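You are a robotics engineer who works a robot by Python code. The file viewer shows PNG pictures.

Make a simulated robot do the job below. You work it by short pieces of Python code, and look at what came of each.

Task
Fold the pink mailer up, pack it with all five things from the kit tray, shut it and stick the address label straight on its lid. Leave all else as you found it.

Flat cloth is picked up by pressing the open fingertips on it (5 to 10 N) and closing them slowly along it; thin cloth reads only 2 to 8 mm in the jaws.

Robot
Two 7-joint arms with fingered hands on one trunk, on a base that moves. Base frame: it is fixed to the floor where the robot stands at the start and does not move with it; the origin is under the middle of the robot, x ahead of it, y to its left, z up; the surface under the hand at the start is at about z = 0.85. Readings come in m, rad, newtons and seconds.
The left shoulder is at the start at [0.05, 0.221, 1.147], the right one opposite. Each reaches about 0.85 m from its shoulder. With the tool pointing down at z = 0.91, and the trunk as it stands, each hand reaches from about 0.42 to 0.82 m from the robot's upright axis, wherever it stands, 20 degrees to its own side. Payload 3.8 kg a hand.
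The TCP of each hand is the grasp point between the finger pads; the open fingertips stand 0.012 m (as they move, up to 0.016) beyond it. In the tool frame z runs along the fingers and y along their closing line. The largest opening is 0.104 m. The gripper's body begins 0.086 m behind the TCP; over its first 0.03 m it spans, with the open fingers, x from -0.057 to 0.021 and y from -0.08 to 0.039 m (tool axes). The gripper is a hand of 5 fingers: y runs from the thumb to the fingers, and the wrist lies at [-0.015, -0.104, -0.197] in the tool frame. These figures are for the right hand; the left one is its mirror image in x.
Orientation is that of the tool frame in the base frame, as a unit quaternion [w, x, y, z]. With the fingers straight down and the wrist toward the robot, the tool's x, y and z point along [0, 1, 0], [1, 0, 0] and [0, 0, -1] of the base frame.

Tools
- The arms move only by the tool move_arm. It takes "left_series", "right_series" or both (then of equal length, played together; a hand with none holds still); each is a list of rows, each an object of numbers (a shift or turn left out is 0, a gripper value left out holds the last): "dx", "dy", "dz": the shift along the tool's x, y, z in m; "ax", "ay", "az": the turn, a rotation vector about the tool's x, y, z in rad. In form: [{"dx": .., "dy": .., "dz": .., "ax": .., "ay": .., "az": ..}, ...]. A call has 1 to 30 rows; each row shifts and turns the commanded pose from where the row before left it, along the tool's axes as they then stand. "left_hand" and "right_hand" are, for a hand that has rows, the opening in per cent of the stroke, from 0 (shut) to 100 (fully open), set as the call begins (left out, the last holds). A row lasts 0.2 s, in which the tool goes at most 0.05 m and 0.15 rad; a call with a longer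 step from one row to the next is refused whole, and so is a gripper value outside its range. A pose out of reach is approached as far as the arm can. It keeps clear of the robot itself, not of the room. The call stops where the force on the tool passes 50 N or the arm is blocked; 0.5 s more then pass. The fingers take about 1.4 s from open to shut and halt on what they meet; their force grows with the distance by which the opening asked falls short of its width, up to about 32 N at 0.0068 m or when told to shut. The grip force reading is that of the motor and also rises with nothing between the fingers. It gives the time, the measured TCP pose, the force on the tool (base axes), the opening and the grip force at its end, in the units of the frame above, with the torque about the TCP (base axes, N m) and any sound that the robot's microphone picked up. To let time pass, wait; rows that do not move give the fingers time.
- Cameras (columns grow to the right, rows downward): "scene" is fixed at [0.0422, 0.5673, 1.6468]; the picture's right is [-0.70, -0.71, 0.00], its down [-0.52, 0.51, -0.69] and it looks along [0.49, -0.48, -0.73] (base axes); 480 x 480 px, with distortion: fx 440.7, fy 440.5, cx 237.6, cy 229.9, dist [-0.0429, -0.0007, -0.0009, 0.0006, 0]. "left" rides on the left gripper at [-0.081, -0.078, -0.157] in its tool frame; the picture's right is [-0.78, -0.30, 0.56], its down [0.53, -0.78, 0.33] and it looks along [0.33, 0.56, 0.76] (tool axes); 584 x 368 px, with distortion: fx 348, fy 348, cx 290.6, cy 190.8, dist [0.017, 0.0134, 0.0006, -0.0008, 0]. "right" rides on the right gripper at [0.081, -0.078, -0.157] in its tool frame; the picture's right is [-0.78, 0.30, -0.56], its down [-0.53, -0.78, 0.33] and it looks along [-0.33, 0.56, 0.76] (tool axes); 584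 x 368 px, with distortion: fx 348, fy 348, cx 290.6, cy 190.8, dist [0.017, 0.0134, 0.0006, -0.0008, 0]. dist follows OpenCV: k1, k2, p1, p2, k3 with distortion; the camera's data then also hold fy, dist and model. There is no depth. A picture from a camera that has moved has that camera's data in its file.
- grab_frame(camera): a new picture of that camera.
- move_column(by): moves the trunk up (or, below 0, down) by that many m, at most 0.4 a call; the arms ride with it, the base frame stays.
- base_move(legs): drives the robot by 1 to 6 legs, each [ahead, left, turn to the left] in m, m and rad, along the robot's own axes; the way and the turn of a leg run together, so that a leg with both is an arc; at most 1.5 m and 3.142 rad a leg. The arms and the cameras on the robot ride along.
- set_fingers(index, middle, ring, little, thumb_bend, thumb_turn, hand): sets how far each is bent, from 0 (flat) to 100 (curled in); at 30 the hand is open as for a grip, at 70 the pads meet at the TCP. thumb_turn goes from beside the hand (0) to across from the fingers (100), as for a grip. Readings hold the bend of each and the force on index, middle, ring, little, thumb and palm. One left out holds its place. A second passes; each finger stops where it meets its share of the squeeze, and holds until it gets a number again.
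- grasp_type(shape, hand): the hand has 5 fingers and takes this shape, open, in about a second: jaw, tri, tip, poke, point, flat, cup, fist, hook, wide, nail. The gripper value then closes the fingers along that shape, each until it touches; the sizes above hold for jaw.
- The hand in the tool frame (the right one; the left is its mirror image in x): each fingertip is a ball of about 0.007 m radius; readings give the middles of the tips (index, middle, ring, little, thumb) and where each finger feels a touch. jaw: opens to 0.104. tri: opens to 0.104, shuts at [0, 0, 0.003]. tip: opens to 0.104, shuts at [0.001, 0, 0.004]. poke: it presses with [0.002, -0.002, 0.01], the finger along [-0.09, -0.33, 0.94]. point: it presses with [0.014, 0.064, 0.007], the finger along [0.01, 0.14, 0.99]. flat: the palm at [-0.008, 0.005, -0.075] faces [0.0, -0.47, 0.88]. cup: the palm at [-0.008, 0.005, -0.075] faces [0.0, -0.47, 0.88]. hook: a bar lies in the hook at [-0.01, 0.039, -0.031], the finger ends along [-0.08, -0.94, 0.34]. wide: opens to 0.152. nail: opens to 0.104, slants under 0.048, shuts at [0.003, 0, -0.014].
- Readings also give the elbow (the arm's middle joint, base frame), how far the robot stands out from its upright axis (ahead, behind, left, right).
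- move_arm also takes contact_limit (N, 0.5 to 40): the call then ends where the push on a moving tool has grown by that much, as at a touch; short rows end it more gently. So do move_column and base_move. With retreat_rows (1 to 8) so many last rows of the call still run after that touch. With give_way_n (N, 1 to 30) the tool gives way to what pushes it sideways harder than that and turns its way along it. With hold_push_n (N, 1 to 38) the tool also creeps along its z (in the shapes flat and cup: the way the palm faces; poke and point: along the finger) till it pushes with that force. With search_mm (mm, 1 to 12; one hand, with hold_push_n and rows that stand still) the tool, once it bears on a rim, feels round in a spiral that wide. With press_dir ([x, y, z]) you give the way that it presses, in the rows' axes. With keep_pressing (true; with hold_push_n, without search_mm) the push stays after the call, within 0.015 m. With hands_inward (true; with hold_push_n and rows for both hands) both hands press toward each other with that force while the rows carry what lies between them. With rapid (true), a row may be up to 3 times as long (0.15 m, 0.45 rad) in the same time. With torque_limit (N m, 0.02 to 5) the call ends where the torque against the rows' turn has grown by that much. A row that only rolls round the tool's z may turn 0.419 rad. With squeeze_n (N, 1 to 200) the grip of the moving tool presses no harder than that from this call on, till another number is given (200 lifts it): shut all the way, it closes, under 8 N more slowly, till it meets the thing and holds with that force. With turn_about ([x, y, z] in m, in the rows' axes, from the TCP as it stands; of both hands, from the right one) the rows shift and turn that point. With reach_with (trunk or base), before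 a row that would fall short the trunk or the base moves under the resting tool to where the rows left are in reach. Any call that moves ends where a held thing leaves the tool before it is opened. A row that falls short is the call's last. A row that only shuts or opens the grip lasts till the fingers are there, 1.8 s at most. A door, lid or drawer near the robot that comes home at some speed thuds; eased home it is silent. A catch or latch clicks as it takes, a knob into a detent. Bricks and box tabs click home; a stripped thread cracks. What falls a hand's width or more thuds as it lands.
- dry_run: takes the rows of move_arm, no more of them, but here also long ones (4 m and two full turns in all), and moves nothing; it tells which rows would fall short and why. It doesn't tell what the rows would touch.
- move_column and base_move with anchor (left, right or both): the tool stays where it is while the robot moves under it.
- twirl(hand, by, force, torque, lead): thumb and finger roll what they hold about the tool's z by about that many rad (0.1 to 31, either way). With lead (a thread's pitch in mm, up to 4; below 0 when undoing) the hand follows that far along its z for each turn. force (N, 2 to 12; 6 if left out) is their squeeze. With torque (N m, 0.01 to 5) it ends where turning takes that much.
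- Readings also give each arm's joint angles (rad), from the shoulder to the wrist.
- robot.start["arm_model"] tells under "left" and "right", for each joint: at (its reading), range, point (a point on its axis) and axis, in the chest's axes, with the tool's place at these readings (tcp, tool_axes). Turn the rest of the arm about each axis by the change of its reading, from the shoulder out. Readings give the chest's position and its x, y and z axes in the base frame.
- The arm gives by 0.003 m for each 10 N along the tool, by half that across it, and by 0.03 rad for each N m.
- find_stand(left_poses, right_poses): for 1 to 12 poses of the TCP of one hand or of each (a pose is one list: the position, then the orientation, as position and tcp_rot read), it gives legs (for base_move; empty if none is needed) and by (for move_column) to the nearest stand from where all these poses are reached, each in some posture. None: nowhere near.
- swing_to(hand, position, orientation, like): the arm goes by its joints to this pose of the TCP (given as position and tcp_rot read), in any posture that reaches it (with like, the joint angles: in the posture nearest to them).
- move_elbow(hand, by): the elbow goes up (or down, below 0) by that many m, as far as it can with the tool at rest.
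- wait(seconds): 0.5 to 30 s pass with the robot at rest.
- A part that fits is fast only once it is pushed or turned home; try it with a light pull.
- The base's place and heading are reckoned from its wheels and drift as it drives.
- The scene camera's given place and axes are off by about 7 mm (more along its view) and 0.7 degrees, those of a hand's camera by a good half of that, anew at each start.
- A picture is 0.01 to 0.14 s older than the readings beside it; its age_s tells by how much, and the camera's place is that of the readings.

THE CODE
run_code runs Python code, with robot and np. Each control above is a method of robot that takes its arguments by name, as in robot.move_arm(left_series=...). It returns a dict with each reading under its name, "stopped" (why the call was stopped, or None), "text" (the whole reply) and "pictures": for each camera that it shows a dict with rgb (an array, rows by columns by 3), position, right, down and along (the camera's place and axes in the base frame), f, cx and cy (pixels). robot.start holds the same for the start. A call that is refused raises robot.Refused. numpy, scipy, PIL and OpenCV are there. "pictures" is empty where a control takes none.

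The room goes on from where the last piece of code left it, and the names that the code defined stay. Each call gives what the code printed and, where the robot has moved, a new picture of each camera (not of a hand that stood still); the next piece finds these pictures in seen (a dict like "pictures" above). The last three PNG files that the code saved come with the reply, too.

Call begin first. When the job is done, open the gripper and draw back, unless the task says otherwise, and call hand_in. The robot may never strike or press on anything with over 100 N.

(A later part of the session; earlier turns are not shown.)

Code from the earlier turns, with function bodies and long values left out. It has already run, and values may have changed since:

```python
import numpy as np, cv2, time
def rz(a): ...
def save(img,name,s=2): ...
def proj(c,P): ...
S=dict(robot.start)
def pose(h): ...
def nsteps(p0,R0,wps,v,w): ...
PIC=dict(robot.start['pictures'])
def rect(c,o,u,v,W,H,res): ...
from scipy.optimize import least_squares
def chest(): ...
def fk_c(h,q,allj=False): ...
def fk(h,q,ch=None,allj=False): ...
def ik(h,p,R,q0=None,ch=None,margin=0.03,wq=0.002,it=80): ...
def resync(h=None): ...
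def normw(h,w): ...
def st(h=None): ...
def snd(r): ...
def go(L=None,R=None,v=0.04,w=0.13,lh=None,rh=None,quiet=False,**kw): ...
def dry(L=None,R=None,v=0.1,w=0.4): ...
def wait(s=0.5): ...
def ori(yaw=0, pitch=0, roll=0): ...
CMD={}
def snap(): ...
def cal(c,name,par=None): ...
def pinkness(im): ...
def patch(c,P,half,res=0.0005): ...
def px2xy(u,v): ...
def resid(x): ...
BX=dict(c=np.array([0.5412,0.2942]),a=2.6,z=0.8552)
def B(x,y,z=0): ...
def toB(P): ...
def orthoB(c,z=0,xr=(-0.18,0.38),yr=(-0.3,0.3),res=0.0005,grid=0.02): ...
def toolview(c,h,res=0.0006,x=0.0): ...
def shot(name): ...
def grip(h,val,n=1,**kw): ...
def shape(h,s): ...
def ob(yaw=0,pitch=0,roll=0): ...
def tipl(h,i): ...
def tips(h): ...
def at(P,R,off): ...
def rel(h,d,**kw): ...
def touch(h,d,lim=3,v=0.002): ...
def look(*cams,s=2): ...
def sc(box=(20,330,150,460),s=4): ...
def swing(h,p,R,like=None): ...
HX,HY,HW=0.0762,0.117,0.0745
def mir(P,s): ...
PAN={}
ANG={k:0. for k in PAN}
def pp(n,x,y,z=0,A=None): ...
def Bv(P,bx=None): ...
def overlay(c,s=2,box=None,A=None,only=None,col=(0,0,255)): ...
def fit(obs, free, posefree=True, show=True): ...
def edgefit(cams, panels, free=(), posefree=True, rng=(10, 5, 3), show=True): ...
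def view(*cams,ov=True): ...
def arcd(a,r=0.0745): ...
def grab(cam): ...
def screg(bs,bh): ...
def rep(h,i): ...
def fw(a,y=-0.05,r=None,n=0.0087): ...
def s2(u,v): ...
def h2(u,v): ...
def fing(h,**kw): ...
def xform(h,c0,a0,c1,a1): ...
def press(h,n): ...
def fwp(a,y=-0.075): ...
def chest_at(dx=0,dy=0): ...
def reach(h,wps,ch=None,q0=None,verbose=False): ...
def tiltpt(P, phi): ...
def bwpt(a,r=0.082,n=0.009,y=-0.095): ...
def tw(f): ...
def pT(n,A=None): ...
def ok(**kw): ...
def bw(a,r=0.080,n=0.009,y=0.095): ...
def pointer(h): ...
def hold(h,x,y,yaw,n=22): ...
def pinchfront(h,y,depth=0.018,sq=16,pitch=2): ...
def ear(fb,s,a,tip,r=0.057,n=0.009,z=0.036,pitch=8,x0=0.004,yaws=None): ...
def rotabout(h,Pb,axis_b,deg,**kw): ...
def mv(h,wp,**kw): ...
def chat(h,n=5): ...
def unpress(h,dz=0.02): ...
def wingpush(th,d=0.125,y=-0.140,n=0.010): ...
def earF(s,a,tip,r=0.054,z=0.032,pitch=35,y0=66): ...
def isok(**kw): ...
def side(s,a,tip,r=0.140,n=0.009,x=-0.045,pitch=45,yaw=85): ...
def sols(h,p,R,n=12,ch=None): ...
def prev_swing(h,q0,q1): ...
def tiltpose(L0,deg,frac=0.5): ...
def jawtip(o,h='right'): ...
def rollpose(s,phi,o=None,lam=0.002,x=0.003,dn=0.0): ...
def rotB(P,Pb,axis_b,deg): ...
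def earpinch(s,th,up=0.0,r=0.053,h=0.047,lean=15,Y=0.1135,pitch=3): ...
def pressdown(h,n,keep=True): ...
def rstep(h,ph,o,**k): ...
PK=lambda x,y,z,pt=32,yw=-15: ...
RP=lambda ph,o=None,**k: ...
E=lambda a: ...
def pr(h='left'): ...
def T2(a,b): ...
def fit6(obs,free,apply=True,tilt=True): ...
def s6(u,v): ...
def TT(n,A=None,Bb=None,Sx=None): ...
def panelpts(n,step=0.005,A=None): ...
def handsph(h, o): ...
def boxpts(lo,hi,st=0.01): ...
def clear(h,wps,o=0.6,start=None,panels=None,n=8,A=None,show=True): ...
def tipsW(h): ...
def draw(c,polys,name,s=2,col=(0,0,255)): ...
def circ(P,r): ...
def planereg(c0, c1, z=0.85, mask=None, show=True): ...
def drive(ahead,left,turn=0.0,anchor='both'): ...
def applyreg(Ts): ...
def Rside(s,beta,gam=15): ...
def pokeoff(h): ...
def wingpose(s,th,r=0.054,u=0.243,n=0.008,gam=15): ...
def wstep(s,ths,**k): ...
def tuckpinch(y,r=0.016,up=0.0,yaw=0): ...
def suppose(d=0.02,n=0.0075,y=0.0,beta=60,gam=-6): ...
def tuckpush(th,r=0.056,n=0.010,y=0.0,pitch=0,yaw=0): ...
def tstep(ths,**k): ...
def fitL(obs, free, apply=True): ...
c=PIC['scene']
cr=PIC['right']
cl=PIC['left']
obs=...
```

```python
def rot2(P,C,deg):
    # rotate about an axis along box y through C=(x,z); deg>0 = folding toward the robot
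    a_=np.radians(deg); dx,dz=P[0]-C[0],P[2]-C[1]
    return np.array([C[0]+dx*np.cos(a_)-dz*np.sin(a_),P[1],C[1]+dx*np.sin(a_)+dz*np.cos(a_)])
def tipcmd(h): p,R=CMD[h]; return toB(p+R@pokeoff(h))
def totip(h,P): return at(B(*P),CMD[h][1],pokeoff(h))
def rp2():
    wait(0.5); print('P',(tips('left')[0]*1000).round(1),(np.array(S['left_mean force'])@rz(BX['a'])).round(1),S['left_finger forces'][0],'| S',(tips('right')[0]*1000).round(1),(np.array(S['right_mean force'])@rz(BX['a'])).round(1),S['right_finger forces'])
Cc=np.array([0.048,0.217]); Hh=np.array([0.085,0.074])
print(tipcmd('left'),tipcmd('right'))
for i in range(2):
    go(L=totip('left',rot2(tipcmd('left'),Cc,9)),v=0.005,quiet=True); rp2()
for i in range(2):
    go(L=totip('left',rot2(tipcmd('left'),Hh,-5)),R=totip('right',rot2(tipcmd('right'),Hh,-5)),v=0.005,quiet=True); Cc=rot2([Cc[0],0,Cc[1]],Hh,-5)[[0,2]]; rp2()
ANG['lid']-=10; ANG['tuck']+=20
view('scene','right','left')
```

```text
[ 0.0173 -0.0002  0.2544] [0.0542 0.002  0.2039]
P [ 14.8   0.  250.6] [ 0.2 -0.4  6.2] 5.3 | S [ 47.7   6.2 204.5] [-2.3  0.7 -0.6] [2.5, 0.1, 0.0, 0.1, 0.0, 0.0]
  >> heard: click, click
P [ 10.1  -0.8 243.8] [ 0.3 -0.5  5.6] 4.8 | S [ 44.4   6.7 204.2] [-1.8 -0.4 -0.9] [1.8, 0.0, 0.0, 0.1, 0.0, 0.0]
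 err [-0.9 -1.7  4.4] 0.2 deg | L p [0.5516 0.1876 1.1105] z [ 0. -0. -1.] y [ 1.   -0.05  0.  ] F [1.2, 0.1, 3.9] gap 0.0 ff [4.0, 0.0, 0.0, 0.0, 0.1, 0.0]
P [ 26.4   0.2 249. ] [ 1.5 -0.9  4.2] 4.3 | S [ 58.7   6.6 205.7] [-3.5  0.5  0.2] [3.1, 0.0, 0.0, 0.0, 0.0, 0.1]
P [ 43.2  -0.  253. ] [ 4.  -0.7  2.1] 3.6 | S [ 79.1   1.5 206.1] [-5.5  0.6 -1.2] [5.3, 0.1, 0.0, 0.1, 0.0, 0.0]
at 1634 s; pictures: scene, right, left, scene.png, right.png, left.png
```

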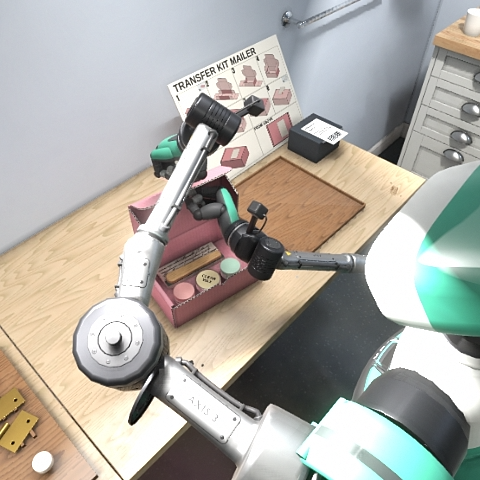

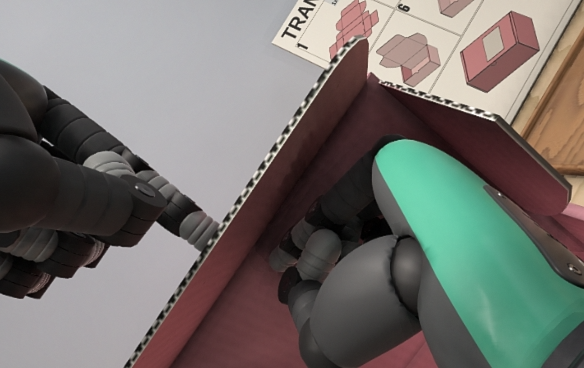

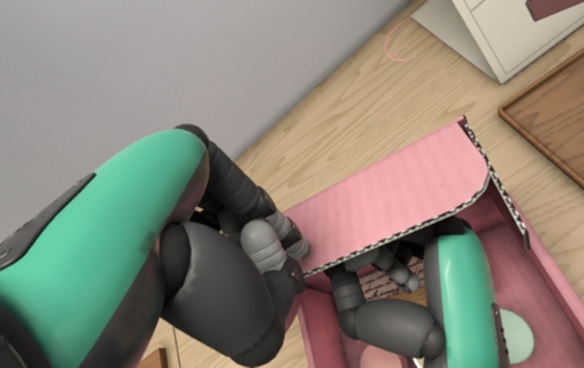

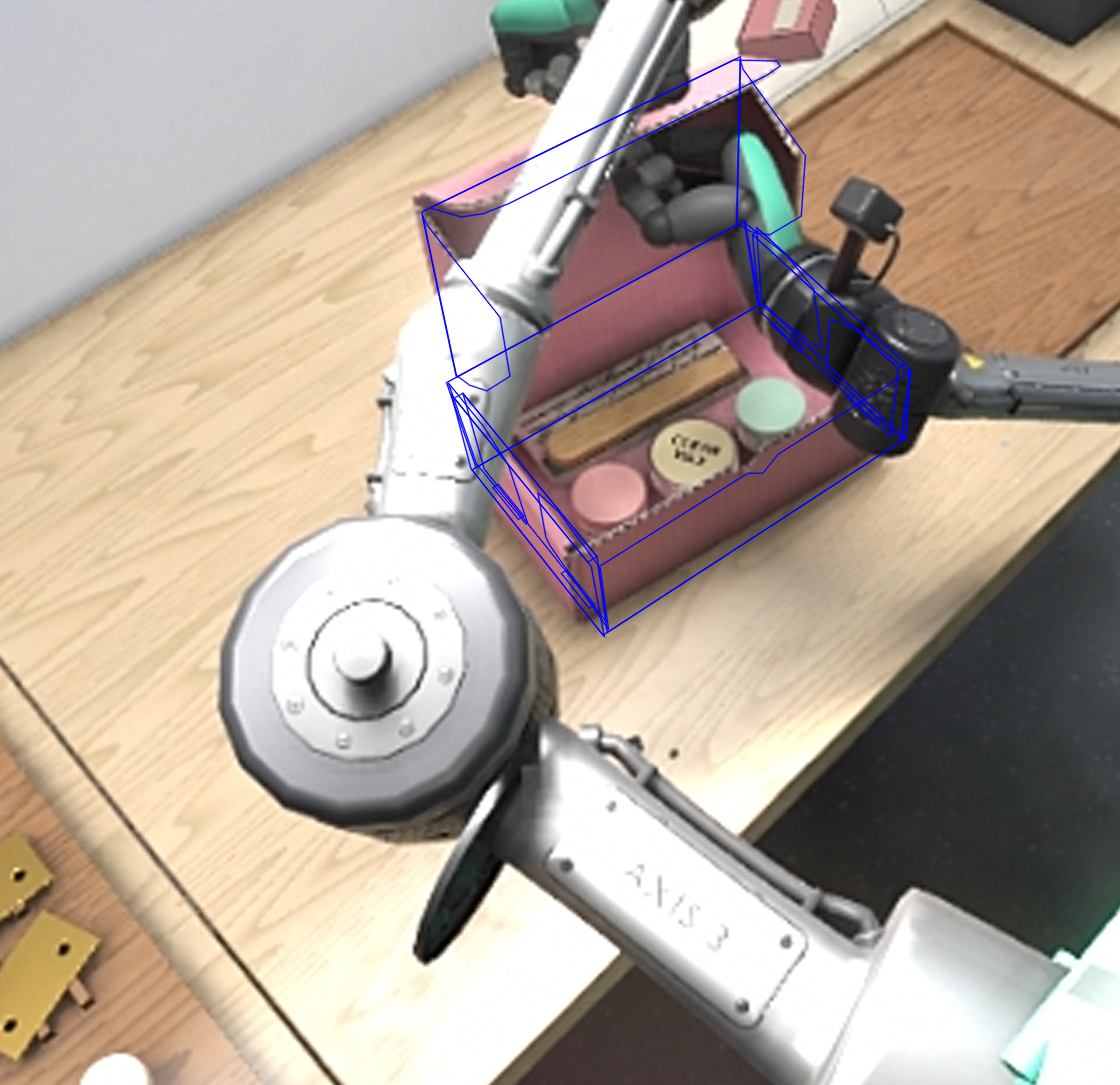

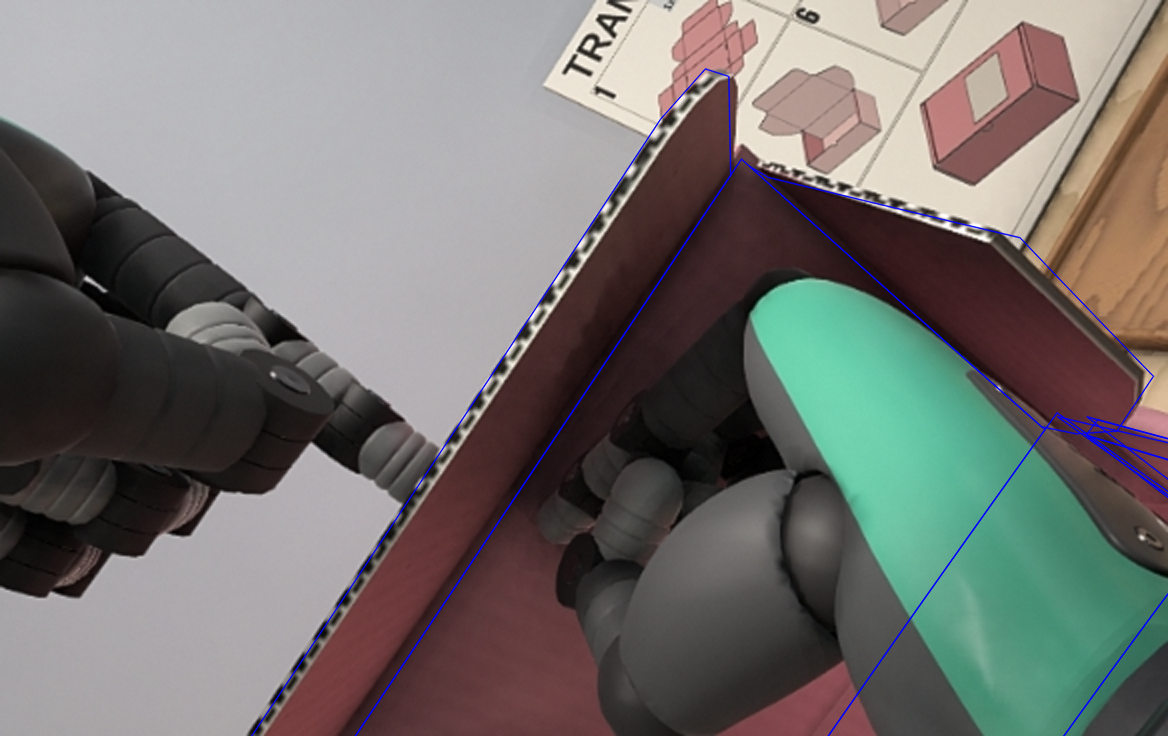

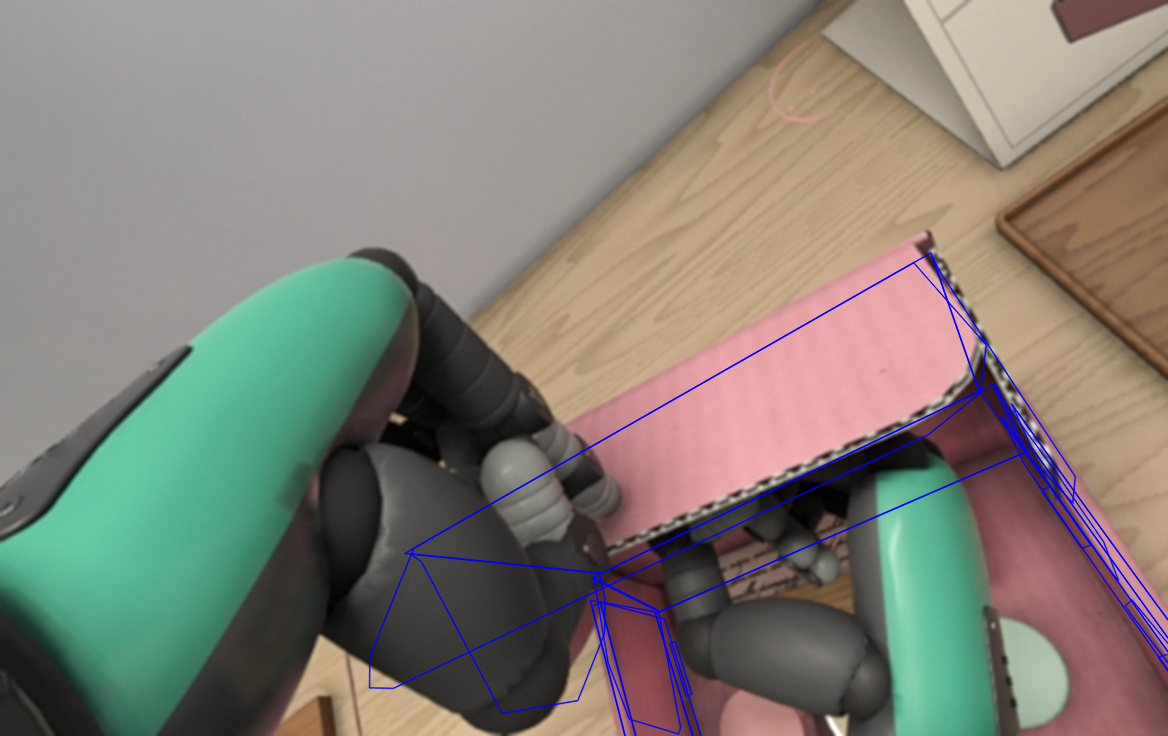

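```python
c=PIC['scene']; cr=PIC['right']; cl=PIC['left']
obs=[(c,'front',-.151,.114,*s2(568,553)),(c,'base',-HX,HY,*s2(578,621)),(c,'lid',.3,.107,*s2(416,199)),(c,'front',-.151,None,*s2(800,425)),(c,'base',-HX,None,*s2(830,474)),
(cr,'lid',.3,-.107,*h2(741,150)),(cr,'wR',.27,-.172,*h2(990,242)),(cr,'wR',.217,-.172,*h2(1140,376)),(cr,'tuck',.369,None,*h2(450,441)),(cr,'tuck',.369,None,*h2(280,700)),(cr,'tuck',.369,None,*h2(600,222)),
(cl,'lid',.3,-.107,*h2(928,238)),(cl,'wR',.27,-.172,*h2(1050,468)),(cl,'base',.075,-.110,*h2(1012,437)),(cl,'tuck',.369,None,*h2(700,517)),(cl,'tuck',.369,None,*h2(880,436))]
fitL(obs,['back','lid','wR','tuck'])
print(pp('lid',0.3,0),pp('tuck',0.369,0),tips('left')[0],tips('right')[0],tipcmd('left'),tipcmd('right'))
save(np.hstack([cv2.resize(cl['rgb'][150:368,440:584],None,fx=4,fy=4,interpolation=cv2.INTER_CUBIC),cv2.resize(cl['rgb'][150:368,250:394],None,fx=4,fy=4,interpolation=cv2.INTER_CUBIC)]),'z.png',1)
view('scene',ov=False)
```

```text
{'c': array([0.5439, 0.1889]), 'a': np.float64(-9.034339169606023), 'z': np.float64(0.8538735172763556)} {'back': 86.9, 'lid': 5.7, 'wR': 91.6, 'tuck': 59.2} res [1.6 1.2 1.8 1.3 1.1 2.8 1.4 4.1 0.2 2.3 0.6 1.1 3.3 2.5 1.  3.1]
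[0.0733 0.     0.2235] [0.0125 0.     0.2562] [ 0.0297 -0.      0.253 ] [0.0654 0.0032 0.2061] [ 0.0242 -0.0005  0.2541] [0.0636 0.0037 0.2072]
at 1634 s; pictures: z.png, scene.png
```

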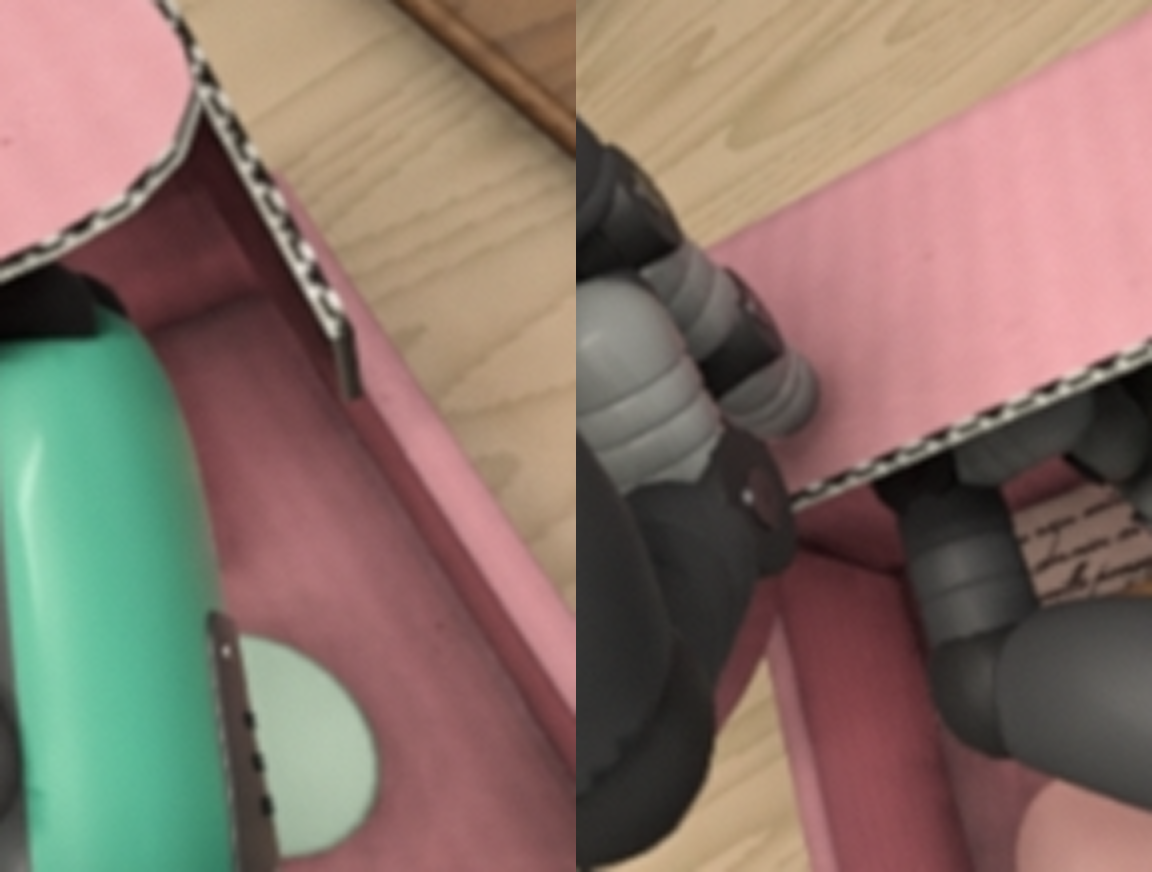

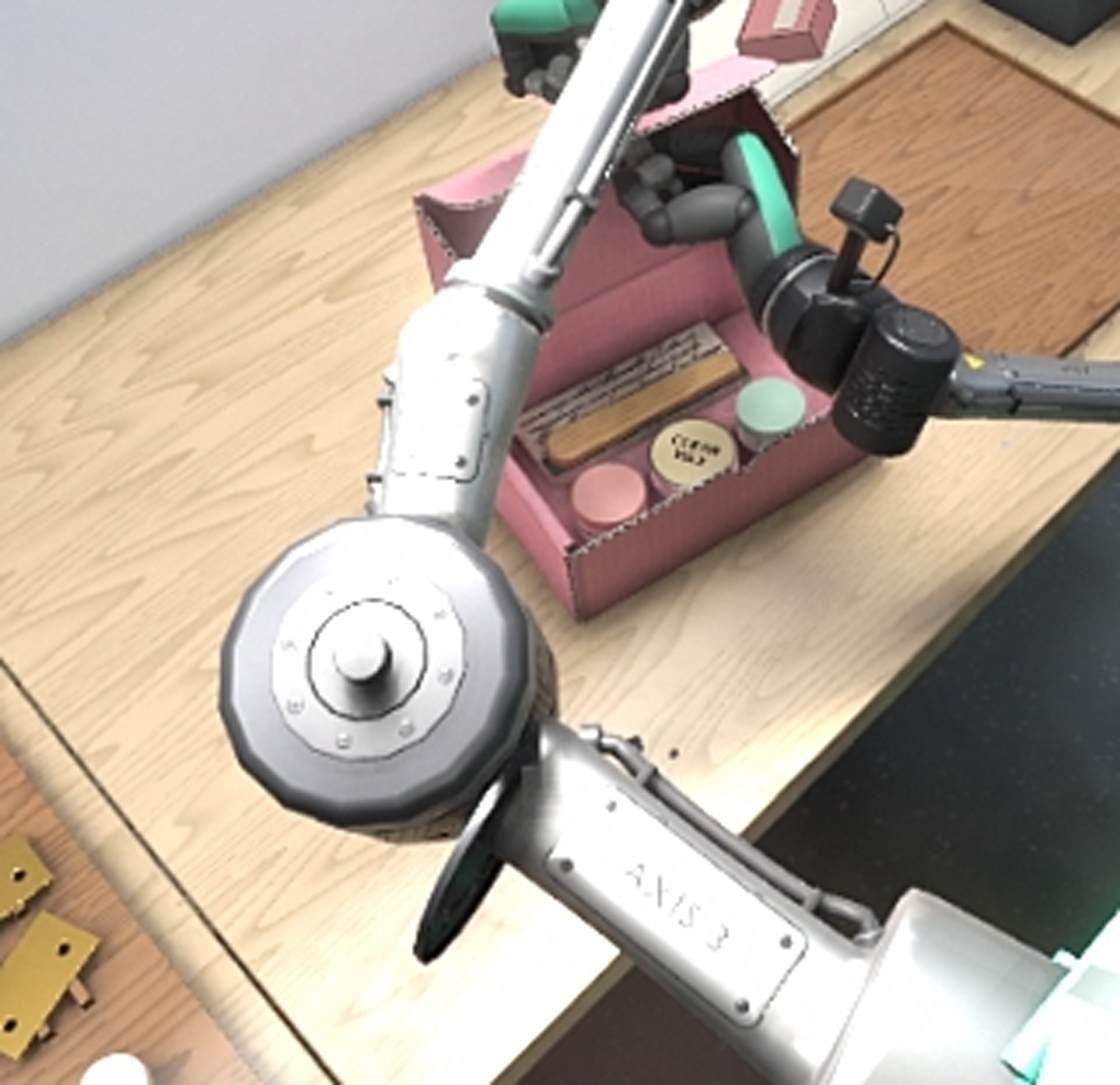

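```python
Cc=np.array([0.0733,0.2235])
go(L=totip('left',rot2(tipcmd('left'),Cc,9)),v=0.005,quiet=True); rp2()
go(L=totip('left',rot2(tipcmd('left'),Cc,8)),R=totip('right',tipcmd('right')+[0.0,0,-0.007]),v=0.005,quiet=True); rp2()
go(L=totip('left',rot2(tipcmd('left'),Cc,8)),R=totip('right',tipcmd('right')+[0.0,0,-0.007]),v=0.005,quiet=True); rp2()
ANG['tuck']=84
view('scene','right','left')
```

```text
P [ 21.5  -1.1 245.5] [3.2 0.4 2.5] 3.5 | S [ 66.2   2.  205.5] [-4.6 -0.9 -1. ] [4.9, 0.0, 0.0, 0.0, 0.0, 0.0]
P [ 19.1  -1.  239.3] [0.8 0.8 4.1] 3.6 | S [ 66.    4.  197.6] [-2.6 -0.   0.6] [1.5, 0.1, 0.1, 0.0, 0.1, 0.1]
P [ 17.1   0.4 230.4] [-1.1  0.7  3.7] 3.9 | S [ 64.4   4.4 191.7] [-0.4  0.1  0.6] [0.2, 0.1, 0.0, 0.1, 0.0, 0.0]
at 1638 s; pictures: scene, right, left, scene.png, right.png, left.png
```

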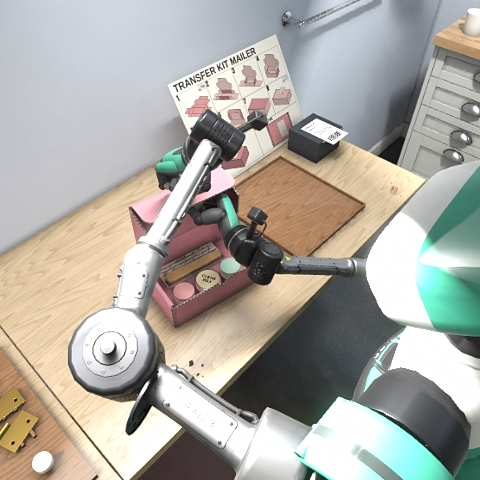

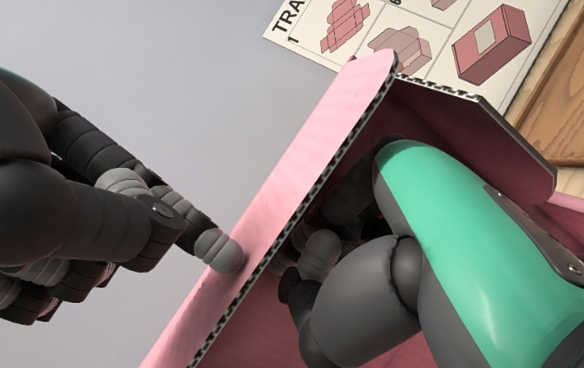

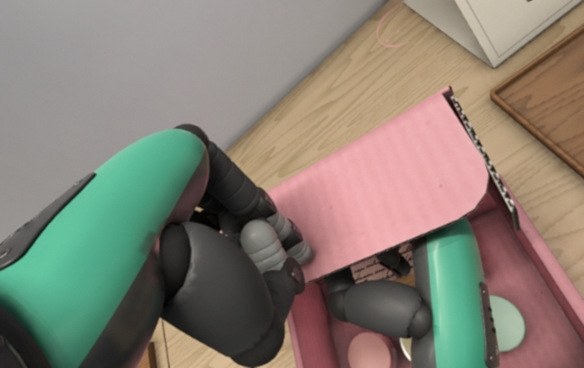

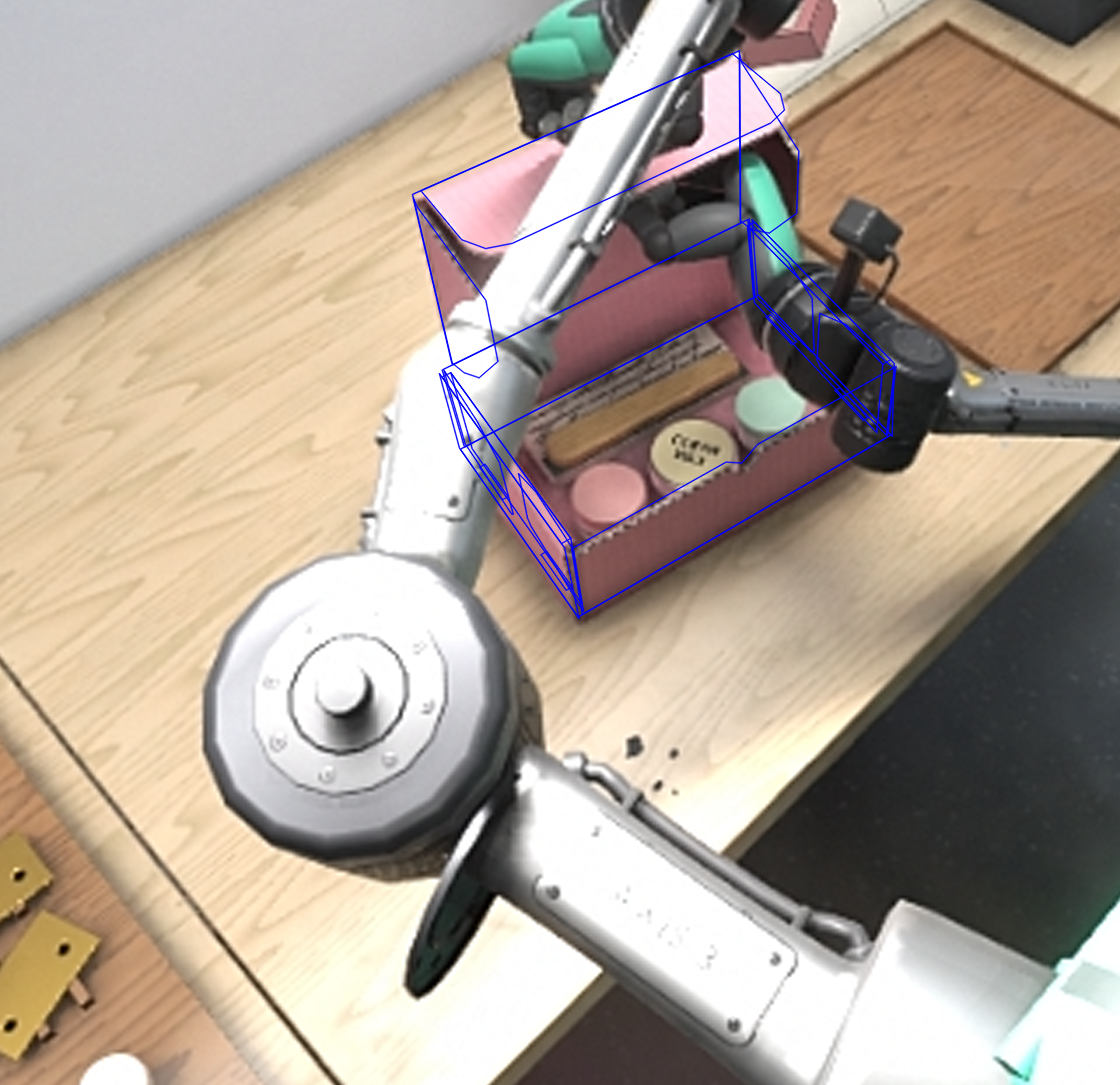

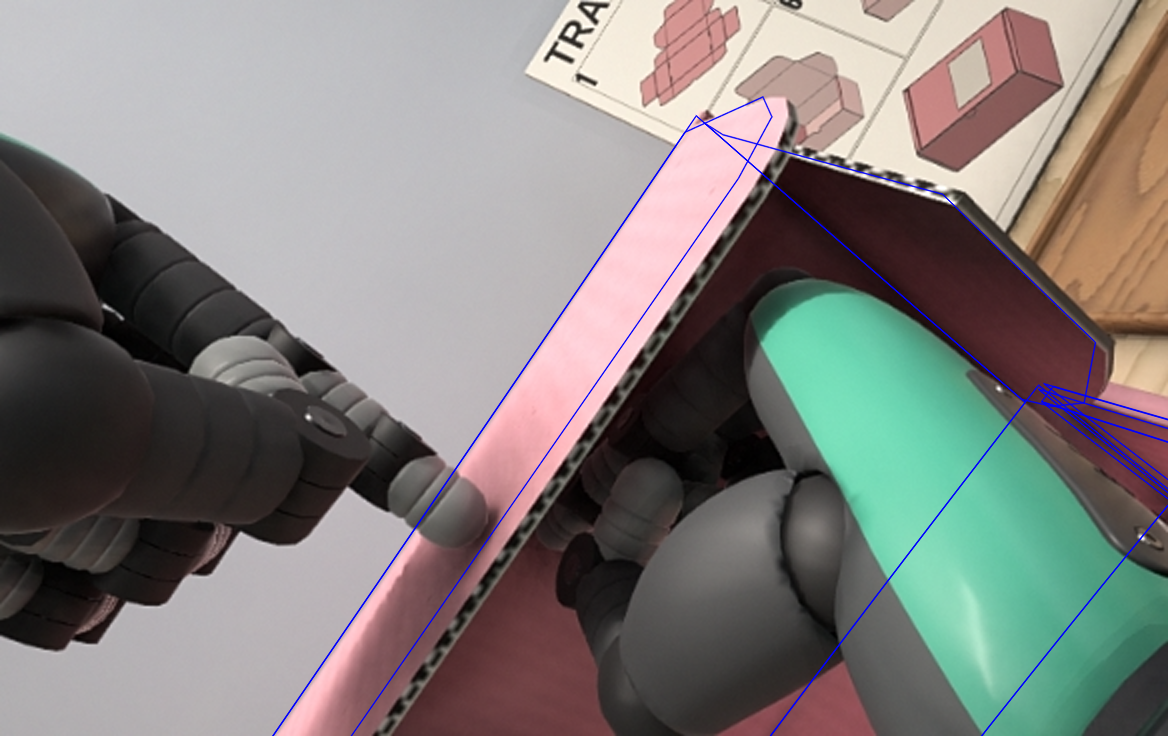

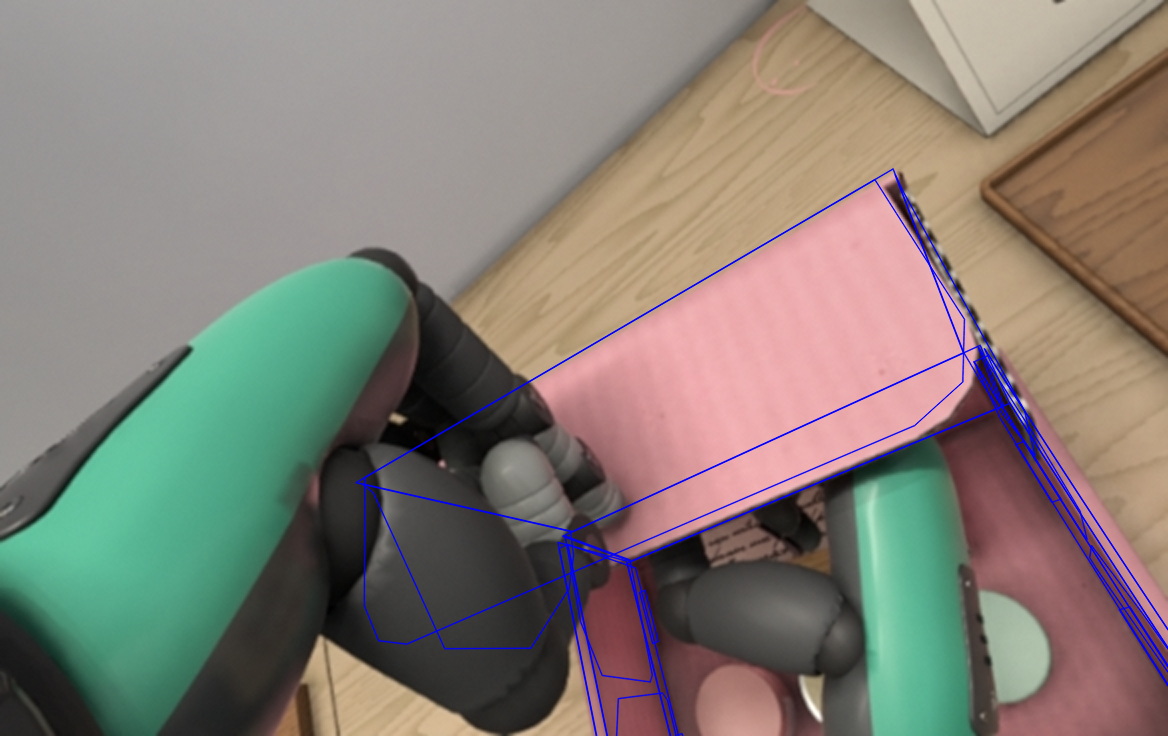

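```python
P=tipcmd('left')
go(L=[totip('left',rot2(P,Cc,-a_)) for a_ in (10,20,30,42)],v=0.006,quiet=True); rp2()
rel('left',[0,0,0.03],v=0.015,quiet=True)
wS=[at(B(0.03,0.0,0.18),Rside(-1,50,10),pokeoff('right')),(B(-0.02,0.0,0.18),Rside(-1,40,40)),(B(-0.03,-0.05,0.20),Rside(-1,28,55))]
ANG['tuck']=58
r_=isok(R=wS); print(r_); m_=clear('right',wS,0.0)
```

```text
P [ 35.9  -2.3 266.6] [-0.2  0.7  0.2] 0.0 | S [ 65.7   3.5 191.5] [0.3 0.3 0.2] [0.0, 0.0, 0.0, 0.0, 0.0, 0.1]
ok
  leg 0 clear -0 mm ('lid', 'fing', np.float64(0.125))
  leg 1 clear 29 mm ('wR', 'fing', np.float64(0.125))
  leg 2 clear 16 mm ('tuck', 'fing', np.float64(1.0))
at 1642 s; pictures: scene, left
```

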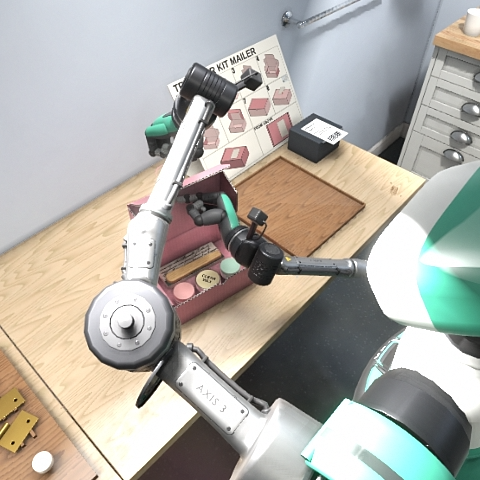

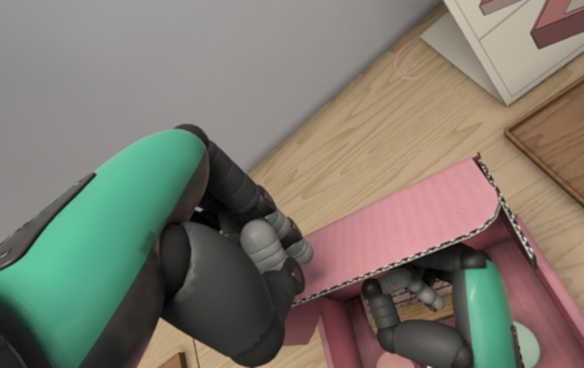

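```python
wl=[(B(0.0,0.12,0.30),ob(-25,0)),(B(-0.07,0.15,0.22),ob(-55,0))]
print(isok(L=wl)); 
if clear('left',wl,0.0)>0.01: go(L=wl,v=0.03,quiet=True)
wS=[at(B(0.03,0.0,0.185),Rside(-1,52,3),pokeoff('right')),(B(-0.02,0.0,0.18),Rside(-1,40,40)),(B(-0.05,-0.05,0.19),Rside(-1,35,65)),(B(-0.06,-0.09,0.17),ob(45,0))]
r_=isok(R=wS); print(r_); m_=clear('right',wS,0.0)
if r_=='ok': go(R=wS,v=0.02,w=0.09,quiet=True)
wait(0.8); print(S['right_joint angles'])
view('scene','right','left',ov=False)
```

```text
ok
  leg 0 clear 30 mm ('tuck', 'fing', np.float64(0.75))
  leg 1 clear 32 mm ('tuck', 'fing', np.float64(0.5))
ok
  leg 0 clear -0 mm ('lid', 'fing', np.float64(0.125))
  leg 1 clear 31 mm ('wR', 'fing', np.float64(0.125))
  leg 2 clear 34 mm ('tuck', 'fing', np.float64(0.375))
  leg 3 clear 15 mm ('wR', 'fing', np.float64(1.0))
[1.536, 0.948, -1.143, 2.114, 1.299, -1.316, 0.55]
at 1652 s; pictures: scene, right, left, scene.png, right.png, left.png
```

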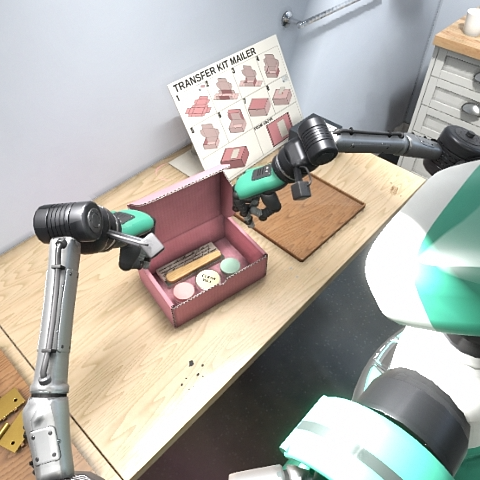

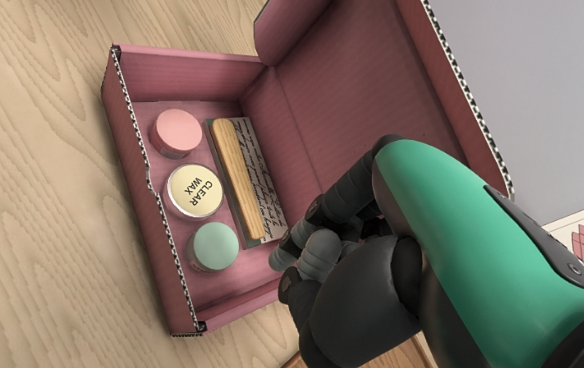

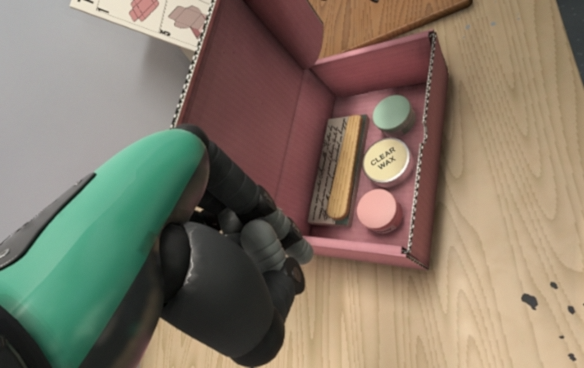

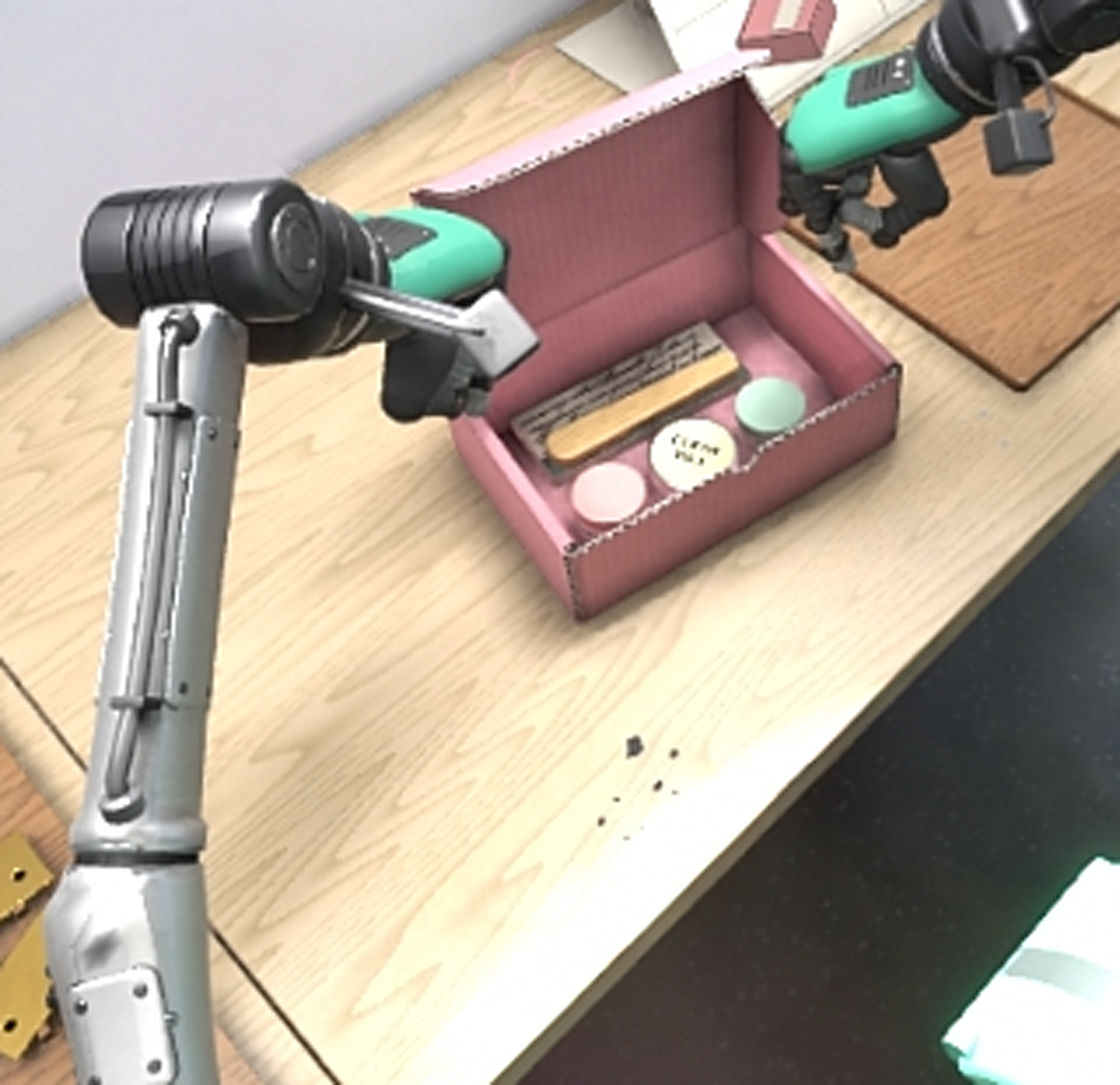

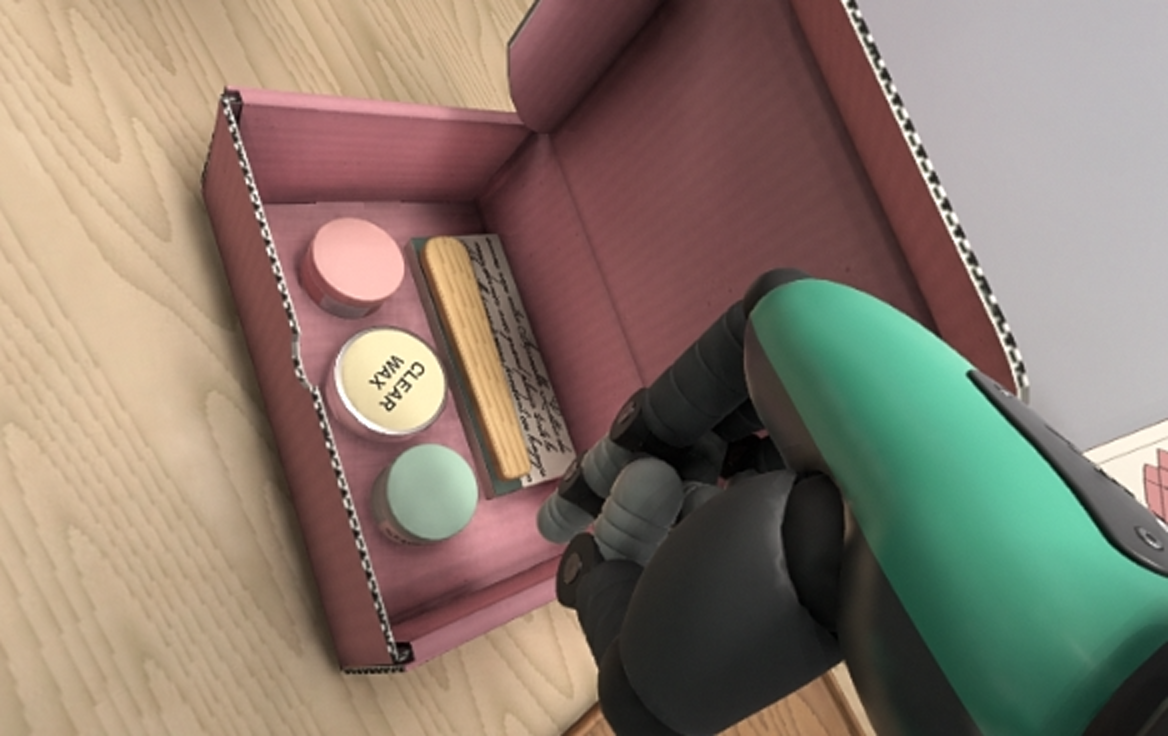

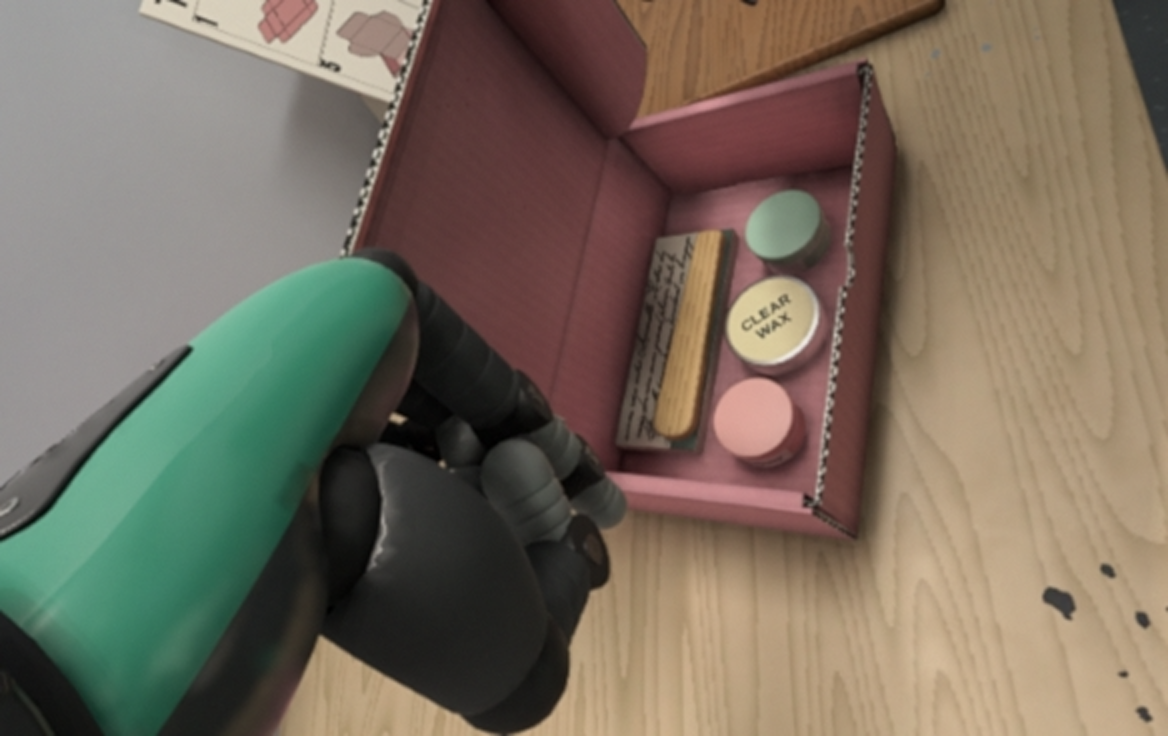

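```python
c=PIC['scene']; cr=PIC['right']; cl=PIC['left']
obs=[(c,'front',-.151,.114,*s2(568,553)),(c,'front',-.151,-.114,*s2(897,367)),(c,'base',-HX,HY,*s2(579,620)),(c,'base',-HX,-HY,*s2(895,437)),(c,'lid',.3,.107,*s2(413,193)),(c,'tuck',.369,None,*s2(600,132)),(c,'base',.075,-.110,*s2(757,305)),
(cr,'front',-.151,.114,*h2(226,100)),(cr,'front',-.151,-.114,*h2(398,664)),(cr,'base',-HX,HY,*h2(203,188)),(cr,'base',-HX,-HY,*h2(341,668)),(cr,'base',.075,.110,*h2(477,202)),(cr,'tuck',.369,None,*h2(930,178)),(cr,'wL',.217,.172,*h2(510,44)),(cr,'lid',.15,None,*h2(620,318)),
(cl,'front',-.151,.114,*h2(816,505)),(cl,'front',-.151,-.114,*h2(866,69)),(cl,'base',-HX,HY,*h2(856,536)),(cl,'base',-HX,-HY,*h2(896,148)),(cl,'base',.075,-.110,*h2(671,193)),(cl,'tuck',.369,None,*h2(380,155)),(cl,'wR',.217,-.172,*h2(645,45)),(cl,'lid',.15,None,*h2(580,262))]
fitL(obs,['front','back','lid','wR','wL','tuck'])
def zoom(c,box,s=6,ov=True,only=None):
    im=overlay(c,s,box,only=only) if ov else cv2.resize(c['rgb'][box[2]:box[3],box[0]:box[1]],None,fx=s,fy=s,interpolation=cv2.INTER_CUBIC)
    return np.clip(im.astype(np.float32)*1.5,0,255).astype(np.uint8)
a1=zoom(cr,(100,290,35,125),ov=False); a2=zoom(cr,(100,290,35,125),only=['base','iL'])
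b1=zoom(cl,(280,470,25,115),ov=False); b2=zoom(cl,(280,470,25,115),only=['base','iR'])
save(np.vstack([a1,a2]),'za.png',1); save(np.vstack([b1,b2]),'zb.png',1)
```

```text
{'c': array([0.5412, 0.1903]), 'a': np.float64(-9.2889235880149), 'z': np.float64(0.8538735172763556)} {'front': 88.1, 'back': 83.1, 'lid': 9.1, 'wR': 89.3, 'wL': 92.8, 'tuck': 53.9} res [0.9 0.7 0.4 1.  1.5 0.5 1.3 1.1 2.2 2.8 1.4 2.2 2.9 2.5 1.5 2.8 1.4 2.1 1.2 1.8 3.9 0.9 1.4]
at 1652 s; pictures: za.png, zb.png
```

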